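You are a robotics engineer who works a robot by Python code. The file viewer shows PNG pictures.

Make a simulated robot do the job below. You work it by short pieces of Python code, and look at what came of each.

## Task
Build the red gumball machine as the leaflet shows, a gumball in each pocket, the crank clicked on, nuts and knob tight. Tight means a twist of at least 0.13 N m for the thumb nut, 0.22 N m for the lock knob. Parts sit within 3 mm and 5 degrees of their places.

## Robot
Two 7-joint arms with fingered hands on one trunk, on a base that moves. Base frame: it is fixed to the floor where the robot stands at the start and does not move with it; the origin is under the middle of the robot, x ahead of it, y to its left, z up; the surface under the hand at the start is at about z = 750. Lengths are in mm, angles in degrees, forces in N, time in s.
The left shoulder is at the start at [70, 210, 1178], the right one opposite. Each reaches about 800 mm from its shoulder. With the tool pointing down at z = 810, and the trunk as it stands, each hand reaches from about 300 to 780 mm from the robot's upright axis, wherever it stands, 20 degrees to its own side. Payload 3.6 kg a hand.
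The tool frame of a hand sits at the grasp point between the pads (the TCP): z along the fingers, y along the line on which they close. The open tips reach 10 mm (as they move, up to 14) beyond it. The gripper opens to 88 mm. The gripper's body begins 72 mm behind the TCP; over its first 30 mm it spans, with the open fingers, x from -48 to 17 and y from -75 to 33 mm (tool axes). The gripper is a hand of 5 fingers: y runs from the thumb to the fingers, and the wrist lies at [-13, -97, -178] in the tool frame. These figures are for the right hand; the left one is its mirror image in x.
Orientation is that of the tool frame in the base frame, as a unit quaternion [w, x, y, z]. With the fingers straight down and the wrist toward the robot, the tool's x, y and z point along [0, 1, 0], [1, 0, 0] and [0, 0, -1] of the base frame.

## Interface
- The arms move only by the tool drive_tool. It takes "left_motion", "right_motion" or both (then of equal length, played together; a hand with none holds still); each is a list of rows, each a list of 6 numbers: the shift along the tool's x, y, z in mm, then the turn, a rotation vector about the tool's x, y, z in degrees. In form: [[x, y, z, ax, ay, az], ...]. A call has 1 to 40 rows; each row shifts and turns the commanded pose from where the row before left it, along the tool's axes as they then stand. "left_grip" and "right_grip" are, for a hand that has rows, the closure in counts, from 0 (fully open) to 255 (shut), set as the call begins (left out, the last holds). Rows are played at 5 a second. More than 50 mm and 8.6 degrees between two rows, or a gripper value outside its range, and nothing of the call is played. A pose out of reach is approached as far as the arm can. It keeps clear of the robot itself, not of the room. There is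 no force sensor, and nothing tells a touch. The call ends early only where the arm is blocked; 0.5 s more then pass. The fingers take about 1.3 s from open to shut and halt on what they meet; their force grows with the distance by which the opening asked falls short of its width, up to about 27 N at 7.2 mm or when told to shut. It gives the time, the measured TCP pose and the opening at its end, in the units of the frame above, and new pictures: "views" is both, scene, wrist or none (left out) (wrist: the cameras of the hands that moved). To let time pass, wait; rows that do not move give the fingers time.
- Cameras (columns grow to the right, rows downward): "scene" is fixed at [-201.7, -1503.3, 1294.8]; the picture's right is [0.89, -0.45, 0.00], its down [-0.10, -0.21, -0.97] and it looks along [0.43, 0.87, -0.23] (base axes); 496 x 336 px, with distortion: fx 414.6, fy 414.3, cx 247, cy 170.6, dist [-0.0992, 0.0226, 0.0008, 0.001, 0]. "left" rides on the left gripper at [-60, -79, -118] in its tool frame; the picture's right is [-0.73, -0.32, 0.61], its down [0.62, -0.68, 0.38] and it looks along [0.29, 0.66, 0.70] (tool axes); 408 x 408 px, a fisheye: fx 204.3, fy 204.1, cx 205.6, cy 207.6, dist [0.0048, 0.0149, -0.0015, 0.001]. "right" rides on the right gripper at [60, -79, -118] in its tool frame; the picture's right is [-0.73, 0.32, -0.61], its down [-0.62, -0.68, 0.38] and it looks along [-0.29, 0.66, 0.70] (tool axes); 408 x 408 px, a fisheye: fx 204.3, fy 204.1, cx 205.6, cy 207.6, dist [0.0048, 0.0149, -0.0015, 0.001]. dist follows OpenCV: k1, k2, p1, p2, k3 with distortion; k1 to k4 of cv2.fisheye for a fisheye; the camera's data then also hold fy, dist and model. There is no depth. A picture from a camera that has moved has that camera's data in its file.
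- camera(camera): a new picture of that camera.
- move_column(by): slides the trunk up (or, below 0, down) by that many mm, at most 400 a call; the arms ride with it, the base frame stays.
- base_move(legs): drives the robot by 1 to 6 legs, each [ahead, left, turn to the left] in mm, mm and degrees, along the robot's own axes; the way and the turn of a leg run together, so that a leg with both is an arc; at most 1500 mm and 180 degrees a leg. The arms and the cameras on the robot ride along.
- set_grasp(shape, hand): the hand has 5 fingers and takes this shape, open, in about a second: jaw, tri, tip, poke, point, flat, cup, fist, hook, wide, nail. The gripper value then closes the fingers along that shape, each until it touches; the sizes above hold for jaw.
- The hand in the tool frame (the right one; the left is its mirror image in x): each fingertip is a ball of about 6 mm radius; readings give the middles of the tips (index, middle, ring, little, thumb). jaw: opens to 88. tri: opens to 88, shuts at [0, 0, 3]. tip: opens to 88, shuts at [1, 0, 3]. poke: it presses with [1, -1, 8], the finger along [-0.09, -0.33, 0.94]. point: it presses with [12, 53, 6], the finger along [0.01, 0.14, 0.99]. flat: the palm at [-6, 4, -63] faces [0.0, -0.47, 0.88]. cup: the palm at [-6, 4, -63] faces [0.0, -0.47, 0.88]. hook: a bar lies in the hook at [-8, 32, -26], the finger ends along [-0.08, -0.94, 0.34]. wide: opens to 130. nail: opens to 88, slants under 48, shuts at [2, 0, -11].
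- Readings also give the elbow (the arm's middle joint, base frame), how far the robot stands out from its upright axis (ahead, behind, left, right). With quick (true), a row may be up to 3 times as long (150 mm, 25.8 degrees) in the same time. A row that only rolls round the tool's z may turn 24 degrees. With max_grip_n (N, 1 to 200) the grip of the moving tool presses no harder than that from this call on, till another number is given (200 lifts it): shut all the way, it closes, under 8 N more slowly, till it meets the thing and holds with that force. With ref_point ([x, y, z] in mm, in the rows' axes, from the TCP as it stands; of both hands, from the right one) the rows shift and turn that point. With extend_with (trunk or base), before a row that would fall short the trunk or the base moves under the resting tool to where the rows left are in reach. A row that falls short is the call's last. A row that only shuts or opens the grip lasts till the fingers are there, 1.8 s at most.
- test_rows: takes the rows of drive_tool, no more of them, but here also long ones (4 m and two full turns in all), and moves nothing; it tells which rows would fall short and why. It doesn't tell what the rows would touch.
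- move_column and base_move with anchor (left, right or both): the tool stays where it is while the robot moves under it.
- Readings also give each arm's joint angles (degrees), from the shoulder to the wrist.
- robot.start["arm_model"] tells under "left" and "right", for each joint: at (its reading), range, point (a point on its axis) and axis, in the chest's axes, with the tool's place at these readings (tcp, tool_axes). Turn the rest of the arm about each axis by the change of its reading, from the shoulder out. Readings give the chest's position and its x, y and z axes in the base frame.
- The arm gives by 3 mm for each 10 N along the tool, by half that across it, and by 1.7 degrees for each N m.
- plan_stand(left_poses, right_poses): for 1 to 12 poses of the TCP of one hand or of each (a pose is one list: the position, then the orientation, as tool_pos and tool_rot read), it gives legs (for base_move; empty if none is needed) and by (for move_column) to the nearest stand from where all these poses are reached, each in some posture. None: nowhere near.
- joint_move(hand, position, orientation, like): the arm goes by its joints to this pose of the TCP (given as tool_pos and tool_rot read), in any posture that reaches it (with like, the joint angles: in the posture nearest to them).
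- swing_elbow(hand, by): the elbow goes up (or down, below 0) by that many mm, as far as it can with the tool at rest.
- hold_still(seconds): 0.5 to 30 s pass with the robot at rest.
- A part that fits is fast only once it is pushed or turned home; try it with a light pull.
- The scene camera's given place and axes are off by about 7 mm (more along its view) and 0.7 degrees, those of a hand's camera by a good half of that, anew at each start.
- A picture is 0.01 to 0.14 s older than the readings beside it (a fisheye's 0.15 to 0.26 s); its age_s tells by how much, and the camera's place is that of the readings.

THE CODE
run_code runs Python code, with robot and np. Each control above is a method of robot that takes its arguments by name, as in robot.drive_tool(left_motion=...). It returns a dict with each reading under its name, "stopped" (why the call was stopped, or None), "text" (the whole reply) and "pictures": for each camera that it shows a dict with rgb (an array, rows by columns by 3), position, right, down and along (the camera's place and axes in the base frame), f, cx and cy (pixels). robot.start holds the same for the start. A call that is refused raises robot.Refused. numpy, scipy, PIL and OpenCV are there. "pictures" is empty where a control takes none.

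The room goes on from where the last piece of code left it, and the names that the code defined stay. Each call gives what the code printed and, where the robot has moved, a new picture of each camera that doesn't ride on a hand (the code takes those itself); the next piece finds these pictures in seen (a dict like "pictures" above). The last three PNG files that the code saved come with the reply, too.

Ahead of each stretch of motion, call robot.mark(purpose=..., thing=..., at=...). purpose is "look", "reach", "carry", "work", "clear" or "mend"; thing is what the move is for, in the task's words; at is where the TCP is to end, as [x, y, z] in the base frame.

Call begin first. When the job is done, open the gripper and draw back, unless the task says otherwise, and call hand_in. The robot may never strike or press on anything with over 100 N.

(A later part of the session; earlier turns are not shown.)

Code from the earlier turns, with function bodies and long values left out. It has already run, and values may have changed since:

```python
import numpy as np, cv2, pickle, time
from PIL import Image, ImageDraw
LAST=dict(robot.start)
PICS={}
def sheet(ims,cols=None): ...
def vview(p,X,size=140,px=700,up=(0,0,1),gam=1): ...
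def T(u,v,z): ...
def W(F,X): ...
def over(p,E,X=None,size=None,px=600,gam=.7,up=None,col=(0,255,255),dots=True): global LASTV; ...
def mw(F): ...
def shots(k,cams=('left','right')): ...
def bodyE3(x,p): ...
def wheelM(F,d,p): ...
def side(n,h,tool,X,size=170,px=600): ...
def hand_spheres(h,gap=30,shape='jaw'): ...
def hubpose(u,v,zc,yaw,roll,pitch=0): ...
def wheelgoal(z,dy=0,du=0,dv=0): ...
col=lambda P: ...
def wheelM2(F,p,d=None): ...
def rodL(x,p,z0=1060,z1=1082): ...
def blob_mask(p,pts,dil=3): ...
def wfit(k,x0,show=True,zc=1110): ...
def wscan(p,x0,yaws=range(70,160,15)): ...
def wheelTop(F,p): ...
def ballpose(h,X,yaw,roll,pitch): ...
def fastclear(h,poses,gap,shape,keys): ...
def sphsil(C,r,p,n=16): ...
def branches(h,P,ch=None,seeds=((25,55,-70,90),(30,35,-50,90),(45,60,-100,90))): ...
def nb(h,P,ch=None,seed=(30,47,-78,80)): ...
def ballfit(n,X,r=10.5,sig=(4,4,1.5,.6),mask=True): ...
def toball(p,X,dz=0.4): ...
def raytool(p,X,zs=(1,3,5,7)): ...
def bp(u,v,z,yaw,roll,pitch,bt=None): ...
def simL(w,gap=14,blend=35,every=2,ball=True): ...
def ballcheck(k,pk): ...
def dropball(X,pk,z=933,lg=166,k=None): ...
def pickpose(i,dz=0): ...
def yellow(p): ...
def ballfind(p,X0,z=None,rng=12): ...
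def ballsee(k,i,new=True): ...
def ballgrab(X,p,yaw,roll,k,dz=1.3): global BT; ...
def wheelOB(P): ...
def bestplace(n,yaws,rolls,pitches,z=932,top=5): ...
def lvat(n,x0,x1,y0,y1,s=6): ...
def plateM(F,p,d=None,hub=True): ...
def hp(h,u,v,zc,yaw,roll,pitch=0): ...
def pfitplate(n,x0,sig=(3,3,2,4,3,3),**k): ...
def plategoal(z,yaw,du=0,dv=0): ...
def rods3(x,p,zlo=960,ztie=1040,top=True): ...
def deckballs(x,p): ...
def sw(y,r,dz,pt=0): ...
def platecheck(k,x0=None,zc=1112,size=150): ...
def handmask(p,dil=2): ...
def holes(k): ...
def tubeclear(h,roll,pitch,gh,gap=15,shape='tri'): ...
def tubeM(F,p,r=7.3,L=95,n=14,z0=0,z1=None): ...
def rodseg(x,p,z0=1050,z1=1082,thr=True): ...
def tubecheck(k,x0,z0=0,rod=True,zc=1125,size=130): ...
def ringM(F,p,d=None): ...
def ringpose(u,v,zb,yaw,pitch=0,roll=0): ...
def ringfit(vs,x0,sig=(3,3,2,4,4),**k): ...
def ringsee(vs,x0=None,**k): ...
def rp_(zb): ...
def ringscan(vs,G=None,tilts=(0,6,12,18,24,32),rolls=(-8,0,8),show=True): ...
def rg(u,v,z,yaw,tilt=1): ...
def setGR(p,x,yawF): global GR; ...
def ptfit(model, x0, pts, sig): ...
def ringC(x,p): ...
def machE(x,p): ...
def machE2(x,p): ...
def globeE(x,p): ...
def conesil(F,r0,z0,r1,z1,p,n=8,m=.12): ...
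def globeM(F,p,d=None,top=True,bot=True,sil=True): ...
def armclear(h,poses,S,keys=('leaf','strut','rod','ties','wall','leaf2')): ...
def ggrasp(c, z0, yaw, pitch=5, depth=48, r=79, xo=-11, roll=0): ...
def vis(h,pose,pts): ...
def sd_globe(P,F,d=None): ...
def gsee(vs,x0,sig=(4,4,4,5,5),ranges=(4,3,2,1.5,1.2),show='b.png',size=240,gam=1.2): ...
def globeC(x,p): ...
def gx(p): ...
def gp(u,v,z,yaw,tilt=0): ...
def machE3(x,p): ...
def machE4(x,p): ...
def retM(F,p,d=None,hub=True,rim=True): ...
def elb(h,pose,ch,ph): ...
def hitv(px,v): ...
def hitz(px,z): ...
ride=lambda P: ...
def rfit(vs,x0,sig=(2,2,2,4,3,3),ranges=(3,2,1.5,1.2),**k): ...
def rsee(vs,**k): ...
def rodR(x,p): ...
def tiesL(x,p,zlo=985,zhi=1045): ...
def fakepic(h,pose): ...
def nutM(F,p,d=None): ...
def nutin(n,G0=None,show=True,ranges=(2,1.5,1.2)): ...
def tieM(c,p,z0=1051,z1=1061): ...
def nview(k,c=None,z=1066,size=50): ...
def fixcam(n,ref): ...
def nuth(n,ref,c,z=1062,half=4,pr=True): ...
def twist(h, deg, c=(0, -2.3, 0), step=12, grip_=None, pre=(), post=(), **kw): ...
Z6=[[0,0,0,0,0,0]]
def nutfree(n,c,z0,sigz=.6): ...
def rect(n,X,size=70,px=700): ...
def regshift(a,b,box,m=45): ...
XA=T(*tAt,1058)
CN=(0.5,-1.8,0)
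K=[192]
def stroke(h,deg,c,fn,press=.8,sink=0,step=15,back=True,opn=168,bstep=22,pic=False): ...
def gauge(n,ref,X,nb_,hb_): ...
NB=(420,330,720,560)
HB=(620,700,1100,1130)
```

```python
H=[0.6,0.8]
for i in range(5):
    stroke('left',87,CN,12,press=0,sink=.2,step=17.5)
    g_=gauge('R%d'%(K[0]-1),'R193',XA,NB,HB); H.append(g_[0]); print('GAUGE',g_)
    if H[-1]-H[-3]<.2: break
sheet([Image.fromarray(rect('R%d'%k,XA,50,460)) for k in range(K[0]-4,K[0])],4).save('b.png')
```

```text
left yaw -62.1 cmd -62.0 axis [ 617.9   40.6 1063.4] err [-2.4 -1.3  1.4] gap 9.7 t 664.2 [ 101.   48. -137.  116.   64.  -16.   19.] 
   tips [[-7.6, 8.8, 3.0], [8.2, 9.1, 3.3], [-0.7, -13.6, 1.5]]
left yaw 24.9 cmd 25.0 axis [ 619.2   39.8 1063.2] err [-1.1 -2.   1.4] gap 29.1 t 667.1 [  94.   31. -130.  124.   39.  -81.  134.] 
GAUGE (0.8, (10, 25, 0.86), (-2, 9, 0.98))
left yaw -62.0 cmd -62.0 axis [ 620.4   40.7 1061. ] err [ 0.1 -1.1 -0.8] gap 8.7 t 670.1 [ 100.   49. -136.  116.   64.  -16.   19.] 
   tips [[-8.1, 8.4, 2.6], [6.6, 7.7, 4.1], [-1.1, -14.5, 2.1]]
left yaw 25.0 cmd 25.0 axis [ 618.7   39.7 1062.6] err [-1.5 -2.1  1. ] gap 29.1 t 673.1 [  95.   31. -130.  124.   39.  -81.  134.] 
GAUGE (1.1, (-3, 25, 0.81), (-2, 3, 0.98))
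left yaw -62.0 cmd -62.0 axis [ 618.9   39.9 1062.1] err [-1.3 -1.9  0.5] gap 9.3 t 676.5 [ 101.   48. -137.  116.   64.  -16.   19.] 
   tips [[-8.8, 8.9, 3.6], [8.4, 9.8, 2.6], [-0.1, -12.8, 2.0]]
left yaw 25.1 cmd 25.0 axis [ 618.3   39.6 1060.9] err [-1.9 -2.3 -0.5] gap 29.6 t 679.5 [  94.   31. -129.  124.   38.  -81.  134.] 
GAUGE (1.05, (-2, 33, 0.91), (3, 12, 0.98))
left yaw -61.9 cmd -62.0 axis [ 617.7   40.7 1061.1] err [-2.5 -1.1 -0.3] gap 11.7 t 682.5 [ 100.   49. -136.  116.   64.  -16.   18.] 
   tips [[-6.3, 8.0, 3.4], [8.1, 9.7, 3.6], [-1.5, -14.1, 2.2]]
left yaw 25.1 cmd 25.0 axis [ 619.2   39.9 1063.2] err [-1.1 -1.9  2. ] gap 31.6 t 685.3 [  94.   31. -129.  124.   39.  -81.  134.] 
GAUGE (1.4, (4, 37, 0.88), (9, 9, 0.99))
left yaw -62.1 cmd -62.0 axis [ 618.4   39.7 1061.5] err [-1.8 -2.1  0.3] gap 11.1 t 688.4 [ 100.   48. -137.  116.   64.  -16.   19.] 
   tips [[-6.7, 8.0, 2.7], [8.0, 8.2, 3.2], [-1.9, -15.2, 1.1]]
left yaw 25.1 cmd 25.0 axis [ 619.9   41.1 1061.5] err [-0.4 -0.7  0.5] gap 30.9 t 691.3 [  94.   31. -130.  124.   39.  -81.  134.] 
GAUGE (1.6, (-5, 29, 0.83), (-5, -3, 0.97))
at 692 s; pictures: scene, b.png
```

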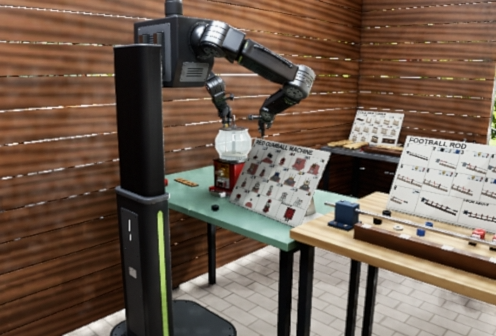

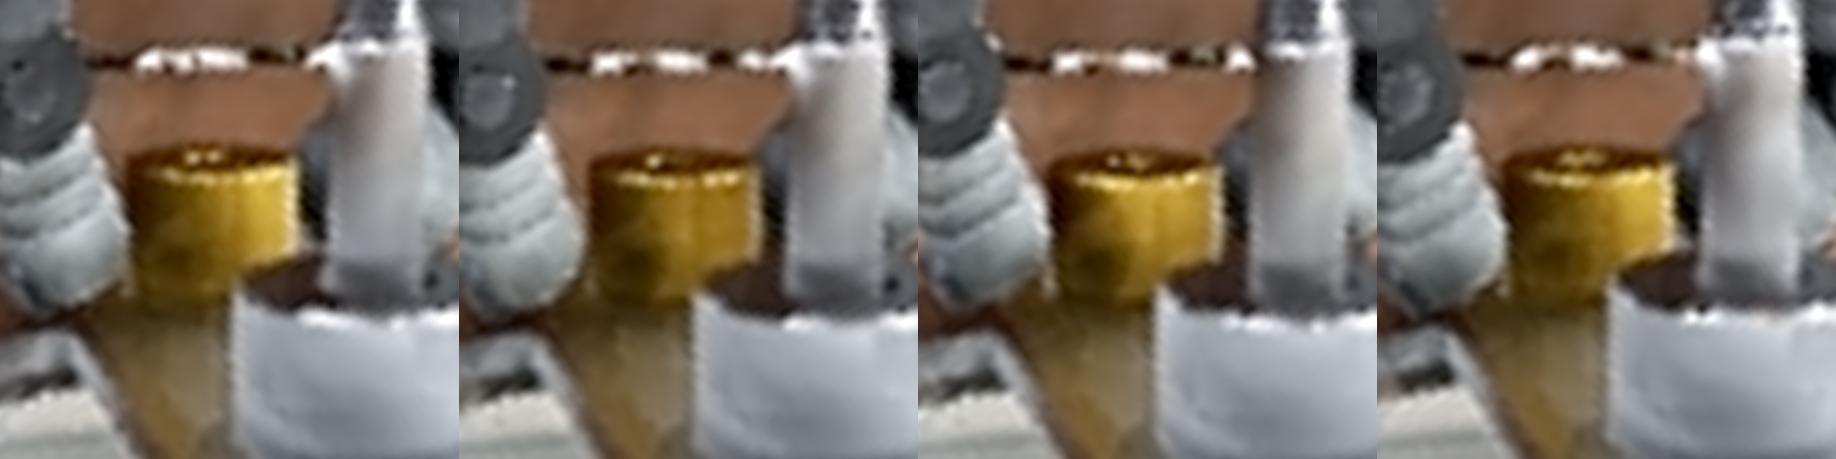

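```python
for i in range(3):
    stroke('left',87,CN,12,press=0,sink=.1,step=17.5,pic=True)
    g_=gauge('R%d'%(K[0]-1),'R193',XA,NB,HB); H.append(g_[0]); print('GAUGE',g_)
    if H[-1]-H[-3]<.15: break
ks=range(K[0]-i-2,K[0])
sheet([Image.fromarray(rect('R%d'%k,XA,50,460)) for k in ks]+[over('L%d'%k,[],X=W(PICS['L%d'%k]['toolb'],[0,-2,3.]),size=45,px=460,gam=.7) for k in ks]+[over('L%dc'%k,[],X=W(PICS['L%dc'%k]['toolb'],[0,-2,3.]),size=45,px=460,gam=.7) for k in list(ks)[1:]],len(ks)).save('b.png')
```

```text
left yaw -62.1 cmd -62.0 axis [ 617.2   40.8 1061.6] err [-3.  -1.   0.6] gap 9.8 t 694.6 [ 100.   49. -136.  116.   64.  -16.   18.] 
   tips [[-8.1, 7.4, 4.5], [6.5, 8.4, 3.3], [-0.1, -14.6, 1.2]]
left yaw 25.1 cmd 25.0 axis [ 619.2   39.3 1062.2] err [-1.1 -2.5  1.3] gap 30.9 t 697.9 [  94.   31. -129.  124.   38.  -81.  134.] 
GAUGE (1.4, (19, 33, 0.56), (6, 5, 0.97))
at 698 s; pictures: scene, b.png
```

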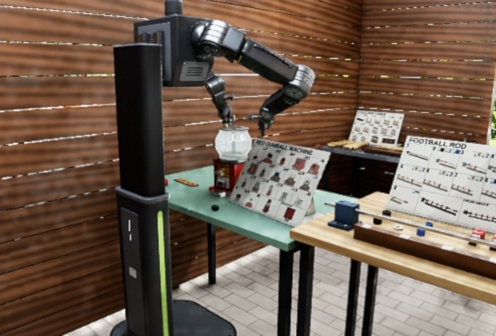

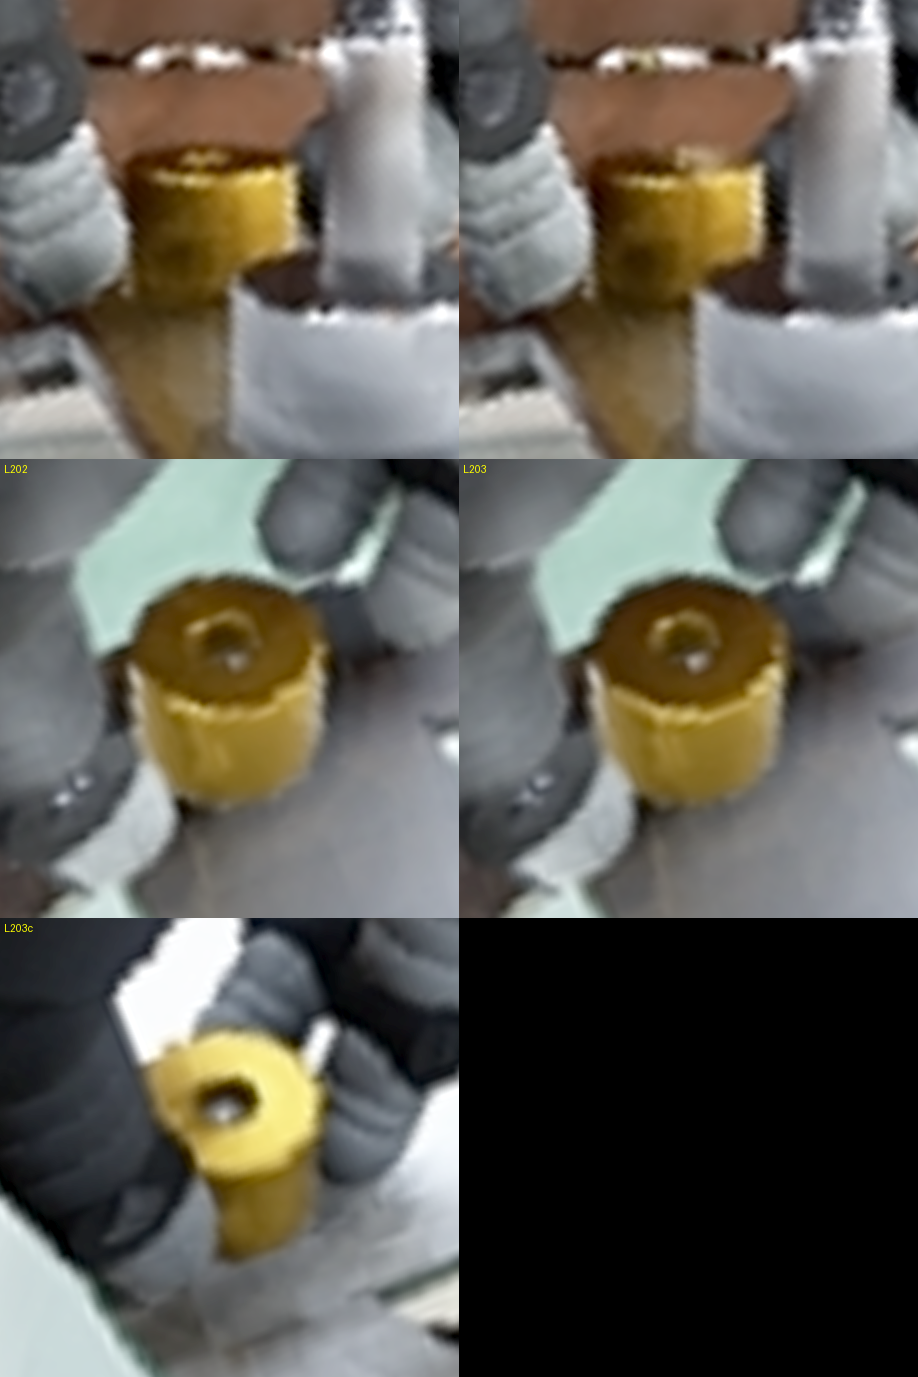

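```python
def handview(n,size=60,px=600,c=(0,-2,0.)):
    p=PICS[n]; return vview(p,W(p['toolb'],np.array(c)),size,px,-p['toolb'][1][:,2],.6)
for i in range(2):
    stroke('left',87,CN,12,press=0,sink=.1,step=17.5,pic=True)
    g_=gauge('R%d'%(K[0]-1),'R193',XA,NB,HB); H.append(g_[0]); print('GAUGE',g_,gauge('R%d'%(K[0]-1),'R202',XA,(420,360,720,590),HB))
ks=range(K[0]-3,K[0])
sheet([Image.fromarray(rect('R%d'%k,XA,50,600)) for k in ks]+[Image.fromarray(handview('L%dc'%k)) for k in ks],3).save('b.png')
```

```text
left yaw -62.0 cmd -62.0 axis [ 618.2   40.8 1061.5] err [-2.1 -1.   0.6] gap 11.1 t 700.8 [ 101.   48. -137.  116.   63.  -16.   20.] 
   tips [[-7.8, 8.9, 3.2], [7.9, 10.3, 2.1], [0.0, -13.0, 2.5]]
left yaw 25.1 cmd 25.0 axis [ 619.4   41.5 1060.1] err [-0.9 -0.3 -0.7] gap 29.7 t 704.4 [  94.   31. -130.  124.   39.  -81.  134.] 
GAUGE (1.8, (-9, 27, 0.51), (-20, -9, 0.95)) (0.2, (4, -2, 0.74), (-11, -6, 0.97))
left yaw -62.2 cmd -62.0 axis [ 617.3   39.8 1061.1] err [-3.  -2.   0.3] gap 8.6 t 707.4 [ 101.   48. -136.  116.   64.  -16.   19.] 
   tips [[-8.8, 7.3, 3.4], [5.8, 9.4, 4.5], [-0.9, -13.1, 2.1]]
left yaw 25.1 cmd 25.0 axis [ 618.3   40.9 1061. ] err [-2.  -1.   0.3] gap 30.3 t 711.0 [  94.   31. -130.  124.   38.  -81.  134.] 
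GAUGE (1.9, (10, 38, 0.55), (-7, 0, 0.95)) (0.25, (18, 8, 0.7), (3, 3, 0.96))
at 711 s; pictures: scene, b.png
```

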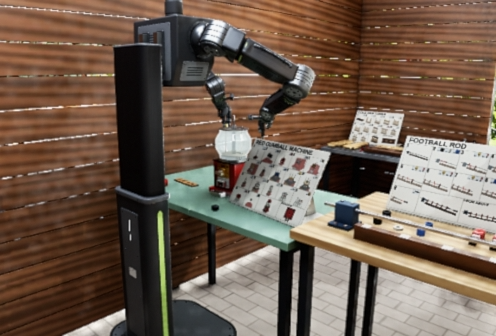

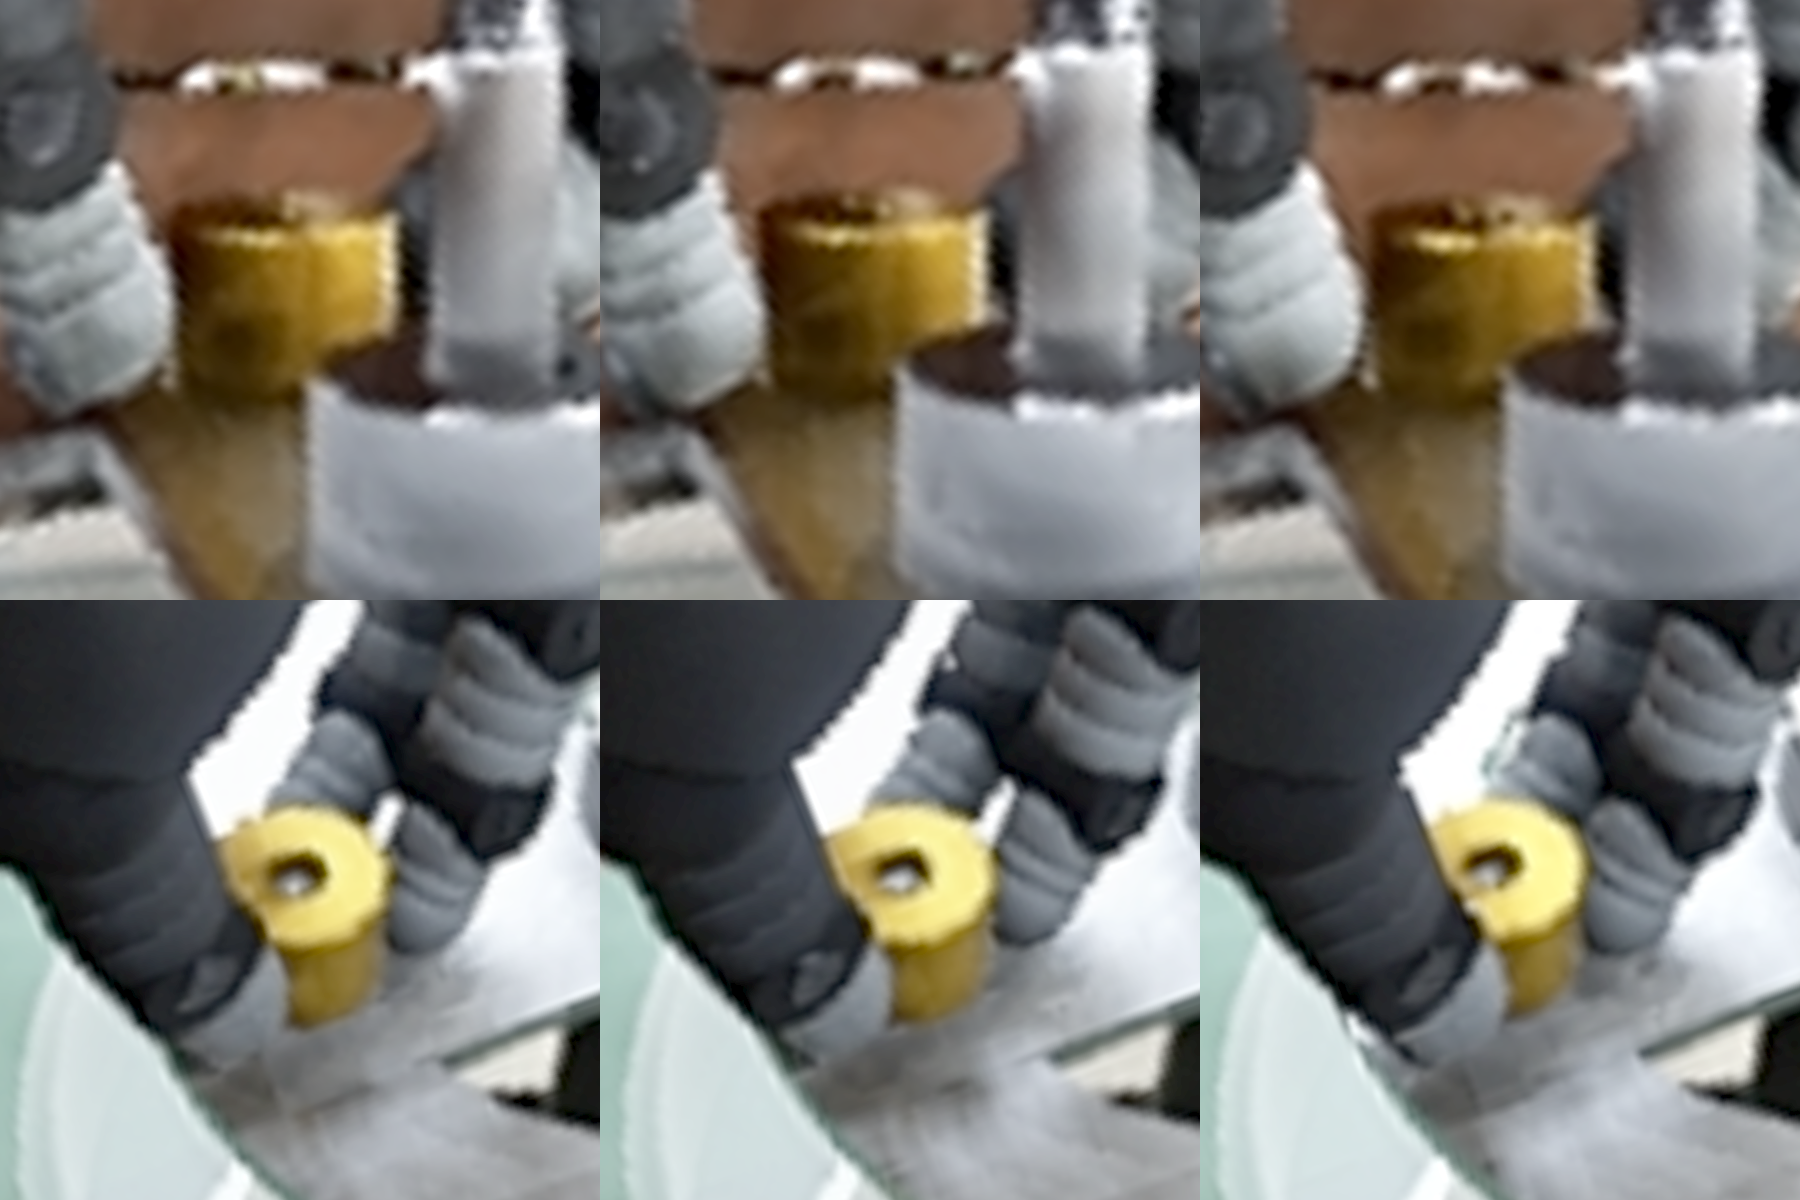

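```python
ks=[198,199,200,201,202,203,204,205]
sheet([Image.fromarray(handview('L%d'%k,28,460,(1,-1.4,2.))) for k in ks],4).save('b.png')
```

```text
at 711 s; pictures: b.png
```

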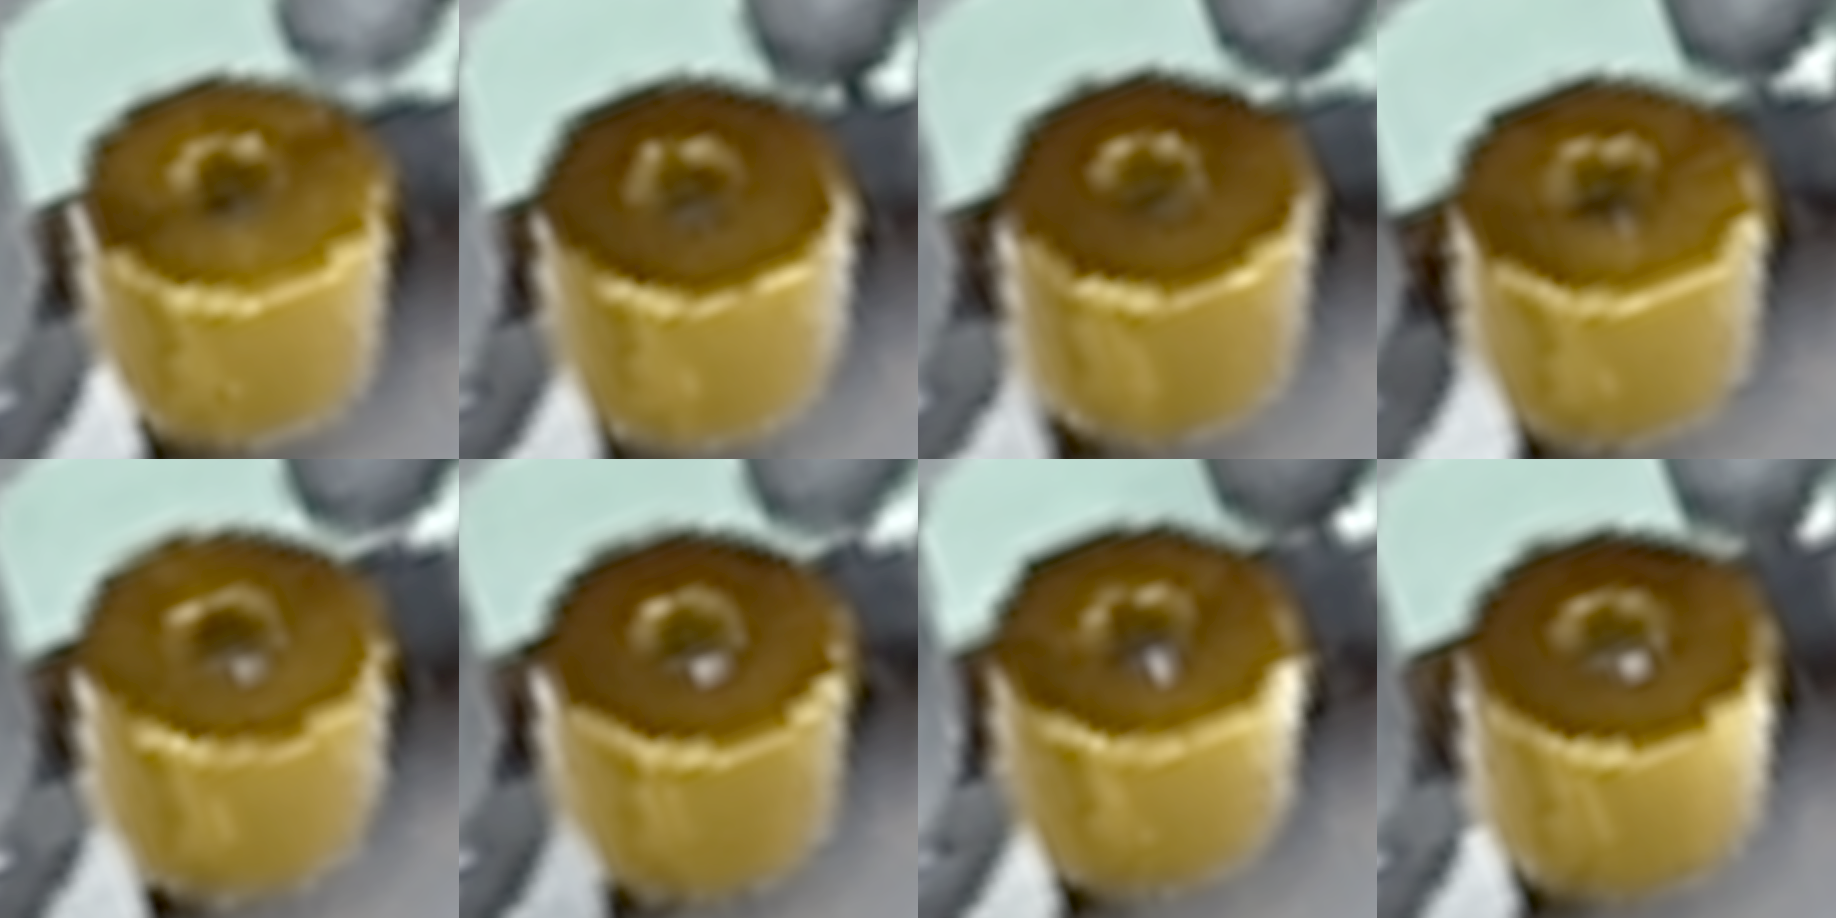

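```python
twist('left',45,CN,11.5,255,pre=Z6,max_grip_n=20); shots('206b'); print(LAST['left_fingertips'])
twist('left',42,CN,11.5); shots('206c'); print(LAST['left_fingertips'])
sheet([Image.fromarray(handview(n)) for n in ('L204c','L206b','L206c')]+[Image.fromarray(rect(n,T(622,-9.6,1040),170,600)) for n in ('R204c','R206b','R206c')],3).save('b.png')
```

```text
left yaw -20.1 cmd -20.0 axis [ 619.    42.2 1061.4] err [-1.3  0.4  0.7] gap 8.7 t 713.9 [  95.   47. -131.  126.   23.  -50.   92.] 
[[-8.4, 6.7, 3.4], [7.2, 9.5, 3.6], [21.5, -3.7, -54.9], [31.2, -5.1, -60.3], [1.1, -14.1, 1.9]]
left yaw -61.9 cmd -62.0 axis [ 619.6   42.2 1062.7] err [-0.6  0.4  2. ] gap 7.0 t 715.7 [ 104.   46. -140.  116.   61.  -13.   24.] 
[[-8.8, 6.2, 2.7], [9.7, 8.4, 2.8], [21.5, -3.7, -54.9], [31.2, -5.1, -60.3], [0.0, -14.1, 2.1]]
at 716 s; pictures: scene, b.png
```

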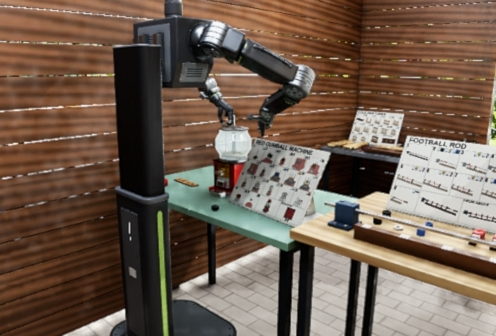

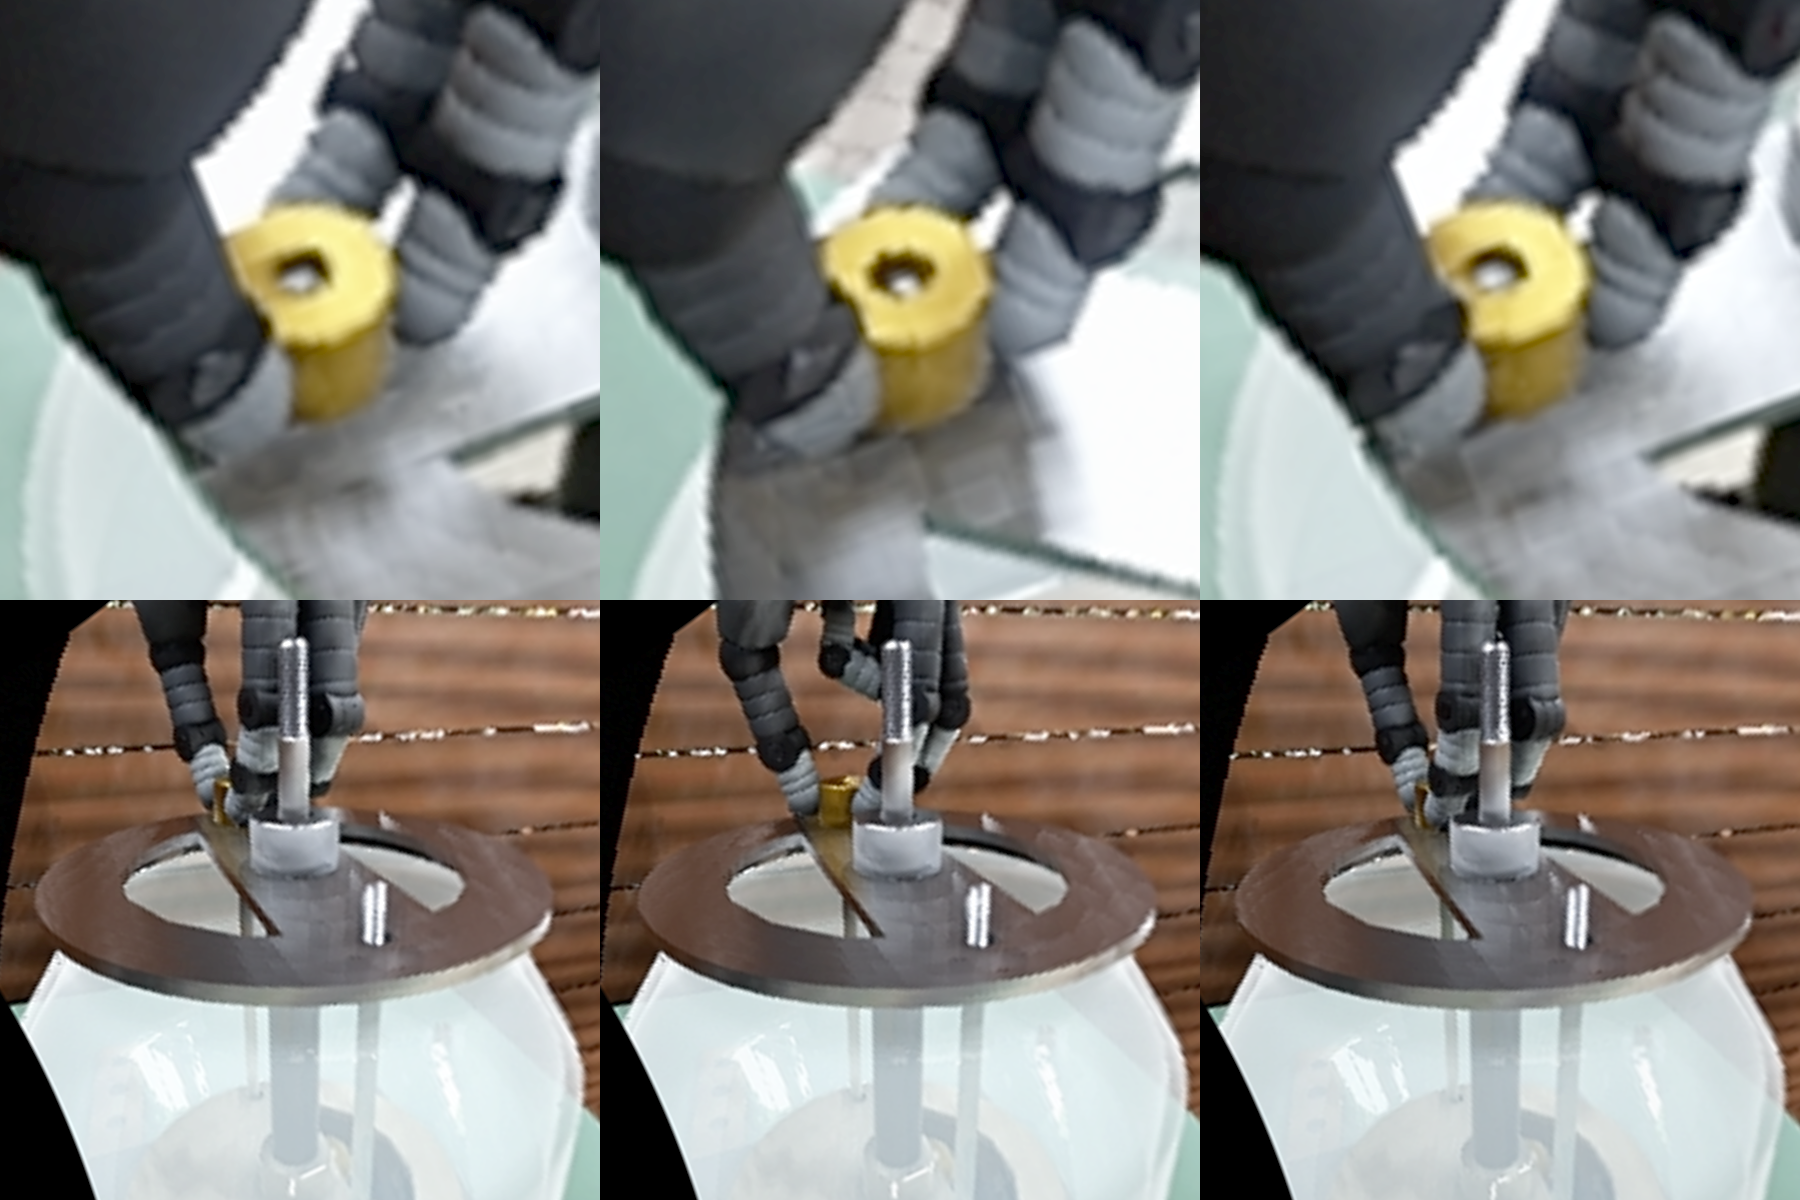

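```python
twist('left',-87,CN,22,168,pre=Z6); shots(206); K[0]=207
from scipy.ndimage import gaussian_filter1d
def gauge2(n,ref='R193'):
    a,b=rect(ref,XA,60,1200),rect(n,XA,60,1200); s2=regshift(a,b,HB,60); f=b.astype(float)
    yl=(f[...,0]+f[...,1])/2-f[...,2]
    out=[]
    for x0,x1 in ((470,560),(560,650),(650,720)):
        pr=gaussian_filter1d(yl[:,x0+s2[0]:x1+s2[0]].mean(1),5); g=np.gradient(pr); y0=400+s2[1]; w=np.clip(g[y0:y0+130],0,None); w=np.clip(w-.4*w.max(),0,None); out.append((w*np.arange(130)).sum()/w.sum()*.05)
    return np.round(out,2),round(float(np.mean(out)),2)
for k in range(191,207): print(k,gauge2('R%d'%k),gauge('R%d'%k,'R204',XA,(420,380,720,600),HB)[0])
```

```text
left yaw 25.0 cmd 25.0 axis [ 619.2   39.8 1062.4] err [-1.1 -2.   1.7] gap 29.1 t 718.8 [  94.   31. -129.  124.   39.  -81.  134.] 
191 (array([1.9, 2.1, 1.7]), 1.9) -2.4
192 (array([2.5, 2.3, 1.6]), 2.14) -2.05
193 (array([2.2, 2.1, 2.2]), 2.21) 2.5
194 (array([2.7, 2.2, 2.2]), 2.36) -1.6
195 (array([2.4, 2.9, 2.6]), 2.64) -1.5
196 (array([2.5, 2.6, 2.6]), 2.6) -1.25
197 (array([2.7, 2.9, 2.8]), 2.83) -1.0
198 (array([1.7, 3.4, 3.1]), 2.73) -1.1
199 (array([2.1, 3.5, 3.1]), 2.93) -0.7
200 (array([2.8, 3.4, 3.4]), 3.22) -0.9
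201 (array([3.4, 3.7, 3.6]), 3.61) -0.5
202 (array([2.2, 3.7, 3.4]), 3.11) -0.2
203 (array([4.4, 4.1, 3.5]), 4.0) -0.45
204 (array([3.9, 4.7, 4. ]), 4.21) 0.0
205 (array([3.8, 4.9, 4.3]), 4.34) 0.05
206 (array([2.9, 4.4, 3.9]), 3.74) 0.15
at 719 s; pictures: scene
```

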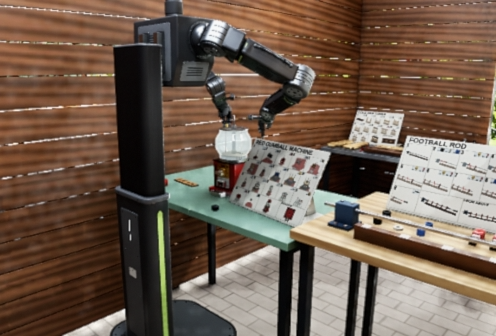

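```python
for i in range(2):
    stroke('left',87,CN,20,press=0,sink=0,step=15,pic=True)
    n='R%d'%(K[0]-1); print('GAUGE',gauge(n,'R204',XA,(420,380,720,600),HB),gauge(n,'R206',XA,(420,380,720,600),HB),gauge2(n))
ks=range(K[0]-3,K[0])
sheet([Image.fromarray(rect('R%d'%k,XA,50,600)) for k in ks]+[Image.fromarray(handview('L%dc'%k)) for k in ks],3).save('b.png')
```

```text
left yaw -61.9 cmd -62.0 axis [ 618.6   40.7 1060.8] err [-1.7 -1.1  0.1] gap 9.0 t 722.4 [ 103.   47. -139.  116.   62.  -14.   22.] 
   tips [[-6.5, 8.2, 2.7], [8.5, 11.4, 2.8], [0.6, -12.5, 2.4]]
left yaw 25.1 cmd 25.0 axis [ 618.6   40.2 1062.3] err [-1.7 -1.6  1.6] gap 31.2 t 725.4 [  94.   31. -130.  124.   38.  -81.  134.] 
GAUGE (0.55, (-40, 30, 0.67), (-11, 19, 0.95)) (0.35, (-24, 11, 0.93), (-26, 4, 0.96)) (array([4. , 4.6, 4.6]), 4.4)
left yaw -62.2 cmd -62.0 axis [ 616.6   40.5 1060.3] err [-3.7 -1.3 -0.4] gap 8.3 t 728.6 [ 103.   47. -140.  116.   61.  -14.   24.] 
   tips [[-6.1, 6.4, 1.6], [9.3, 10.6, 2.9], [-1.2, -12.0, 1.6]]
left yaw 25.0 cmd 25.0 axis [ 619.9   40.5 1062.2] err [-0.3 -1.3  1.5] gap 29.3 t 731.8 [  94.   31. -130.  124.   39.  -81.  134.] 
GAUGE (0.5, (43, 12, 0.65), (15, 2, 0.94)) (0.35, (17, -6, 0.92), (-4, -13, 0.96)) (array([3.9, 4.6, 4.3]), 4.29)
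at 732 s; pictures: scene, b.png
```

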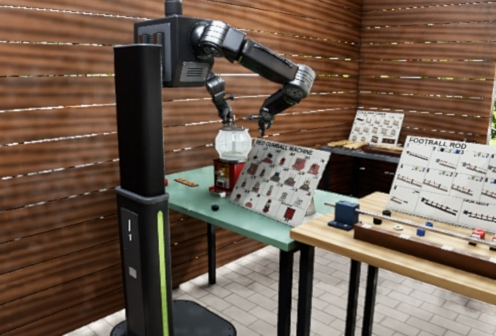

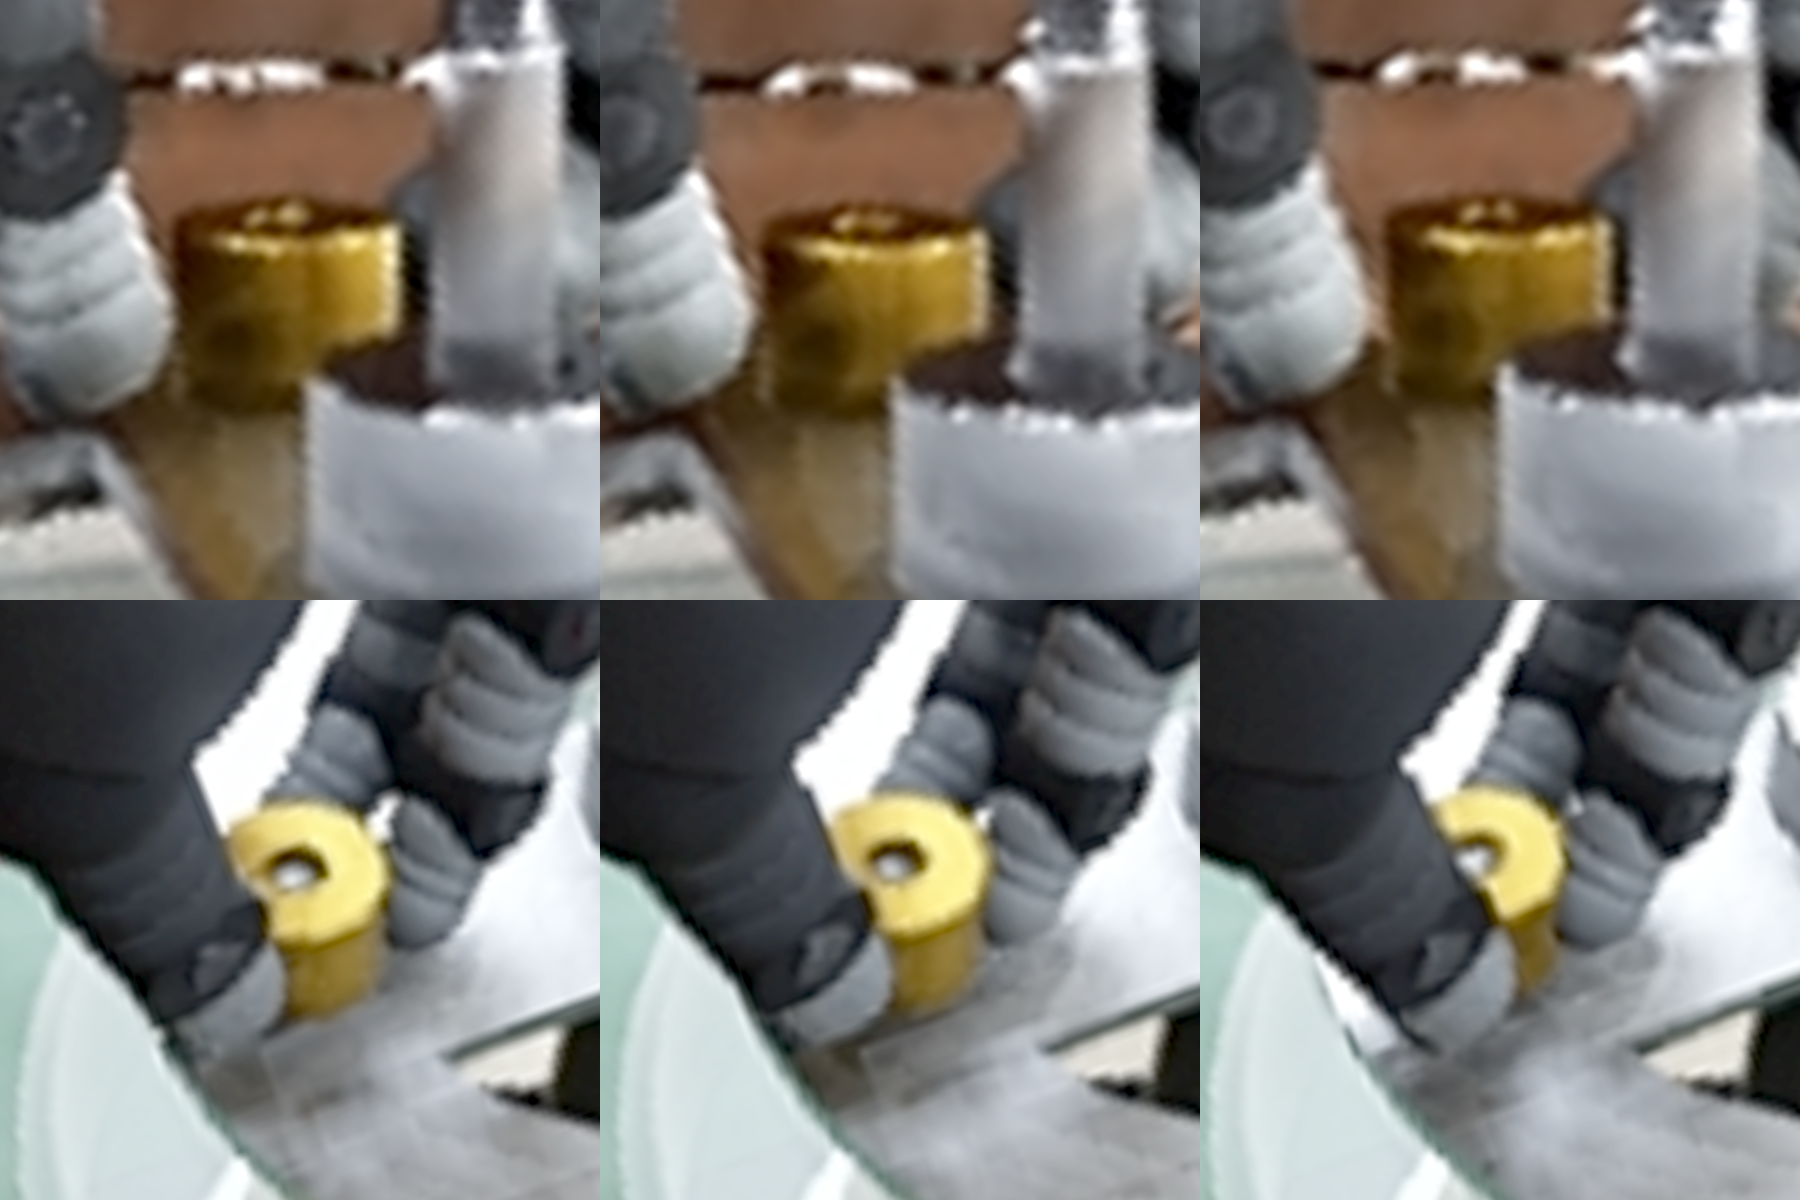

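```python
xn,g=nutfree('L208',[619,40.5],1050)
twist('left',0.001,CN,10,255,pre=Z6,max_grip_n=200); shots('209a'); print(np.array(LAST['left_fingertips'])[[0,1,4]].tolist())
twist('left',30,CN,7.5); shots('209b'); print(np.array(LAST['left_fingertips'])[[0,1,4]].tolist())
twist('left',30,CN,7.5); shots('209c'); print(np.array(LAST['left_fingertips'])[[0,1,4]].tolist())
sheet([Image.fromarray(handview(n)) for n in ('L209a','L209b','L209c')]+[Image.fromarray(rect(n,T(622,-9.6,1040),170,600)) for n in ('R209a','R209b','R209c')],3).save('b.png')
```

```text
nut [ 620.   41. 1050.] in tool [ 0.7 -0.2 11.7]
left yaw 25.1 cmd 25.0 axis [ 617.9   39.1 1061.6] err [-2.4 -2.7  0.9] gap 8.2 t 734.3 [  94.   31. -130.  124.   39.  -81.  134.] 
[[-9.7, 6.6, 3.2], [11.4, 8.5, 1.7], [-1.4, -11.2, 1.9]]
left yaw -5.0 cmd -5.0 axis [ 618.5   40.4 1061.7] err [-1.8 -1.4  1. ] gap 6.5 t 736.2 [  96.   40. -133.  127.   25.  -62.  109.] 
[[-8.8, 6.9, 3.2], [7.2, 10.0, 3.5], [-0.3, -10.1, 2.3]]
left yaw -35.0 cmd -35.0 axis [ 617.7   42.8 1060.9] err [-2.5  1.   0.2] gap 6.8 t 738.2 [  94.   51. -130.  124.   27.  -38.   72.] 
[[-7.8, 8.7, 3.3], [8.4, 9.6, 2.5], [1.7, -11.1, 1.1]]
at 739 s; pictures: scene, b.png
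```

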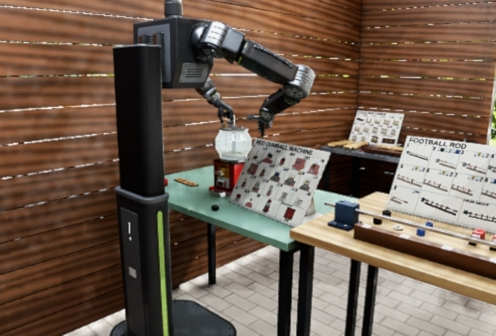

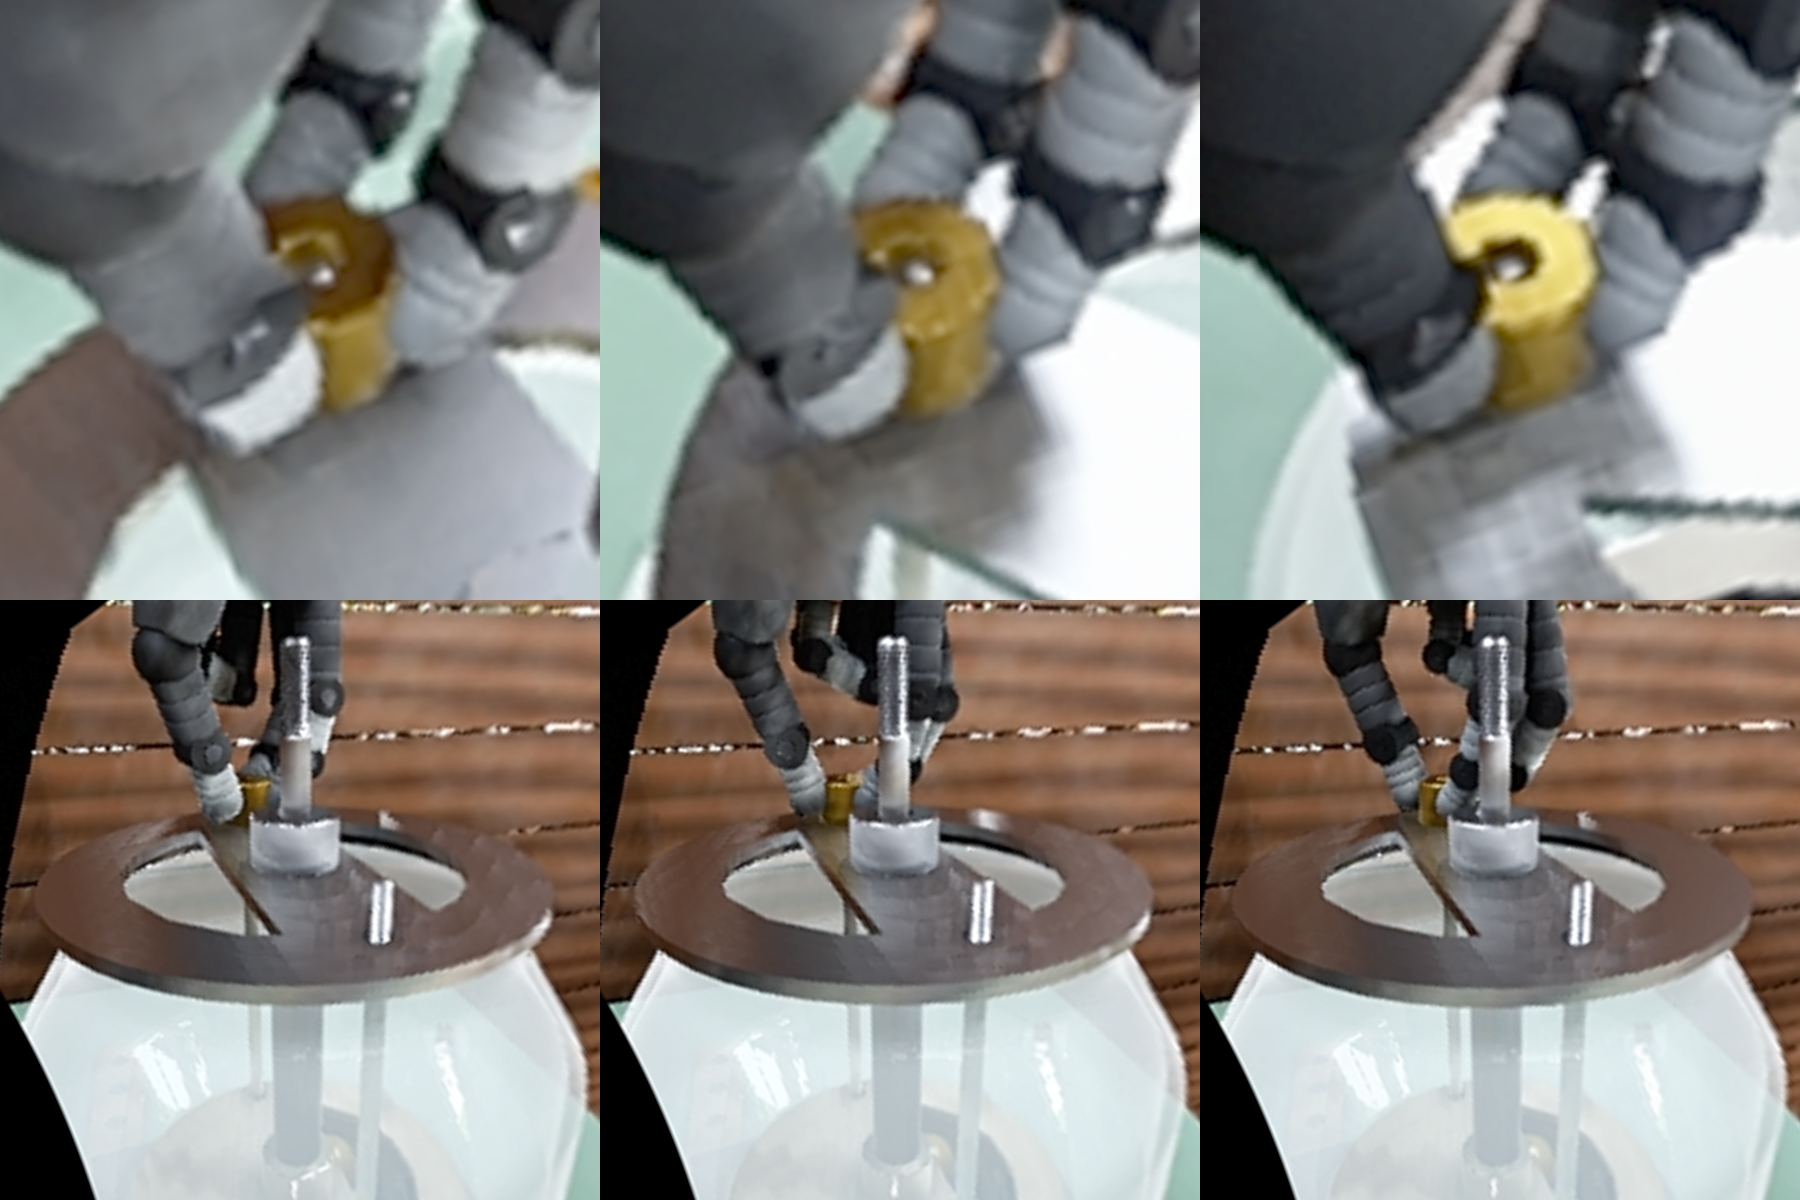

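```python
twist('left',27,CN,9); shots('209d'); print(np.array(LAST['left_fingertips'])[[0,1,4]].tolist())
twist('left',-87,CN,22,168,pre=Z6); shots(209); K[0]=210
NB2=(420,380,720,600)
def gall(n,refs=(201,202,206,207,208)): 
    r=[gauge(n,'R%d'%k,XA,NB2,HB) for k in refs]; return [(a[0],a[1][2]) for a in r],round(float(np.mean([a[0] for a in r])),2)
for k in range(200,210): print(k,gall('R%d'%k))
sheet([Image.fromarray(handview('L209d')),Image.fromarray(handview('L209')),Image.fromarray(rect('R209',XA,50,600))],3).save('b.png')
```

```text
left yaw -62.0 cmd -62.0 axis [ 618.6   43.3 1060.6] err [-1.6  1.5 -0.1] gap 7.3 t 740.0 [ 101.   48. -138.  116.   62.  -15.   21.] 
[[-7.8, 8.7, 3.3], [8.4, 9.6, 2.5], [0.7, -11.1, 2.4]]
left yaw 25.0 cmd 25.0 axis [ 620.2   41.  1061.6] err [-0.  -0.8  0.9] gap 31.2 t 743.1 [  94.   31. -130.  124.   39.  -81.  134.] 
200 ([(-0.35, 0.9), (-0.6, 0.84), (-1.05, 0.87), (-1.35, 0.91), (-1.35, 0.92)], -0.94)
201 ([(0.0, 1.0), (-0.2, 0.87), (-0.6, 0.85), (-1.05, 0.92), (-0.95, 0.87)], -0.56)
202 ([(0.15, 0.88), (0.0, 1.0), (-0.4, 0.93), (-0.75, 0.9), (-0.75, 0.88)], -0.35)
203 ([(0.05, 0.72), (-0.2, 0.79), (-0.65, 0.74), (-0.95, 0.67), (-0.95, 0.68)], -0.54)
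204 ([(0.4, 0.64), (0.2, 0.75), (-0.2, 0.71), (-0.55, 0.63), (-0.55, 0.68)], -0.14)
205 ([(0.45, 0.63), (0.25, 0.7), (-0.15, 0.71), (-0.5, 0.65), (-0.45, 0.7)], -0.08)
206 ([(0.6, 0.83), (0.4, 0.93), (0.0, 1.0), (-0.3, 0.91), (-0.35, 0.93)], 0.07)
207 ([(1.0, 0.93), (0.75, 0.9), (0.35, 0.93), (0.0, 1.0), (-0.05, 0.95)], 0.41)
208 ([(1.0, 0.86), (0.7, 0.86), (0.35, 0.92), (0.0, 0.94), (0.0, 1.0)], 0.41)
209 ([(0.8, 0.57), (0.5, 0.64), (0.15, 0.66), (-0.15, 0.57), (-0.15, 0.65)], 0.23)
at 744 s; pictures: scene, b.png
```

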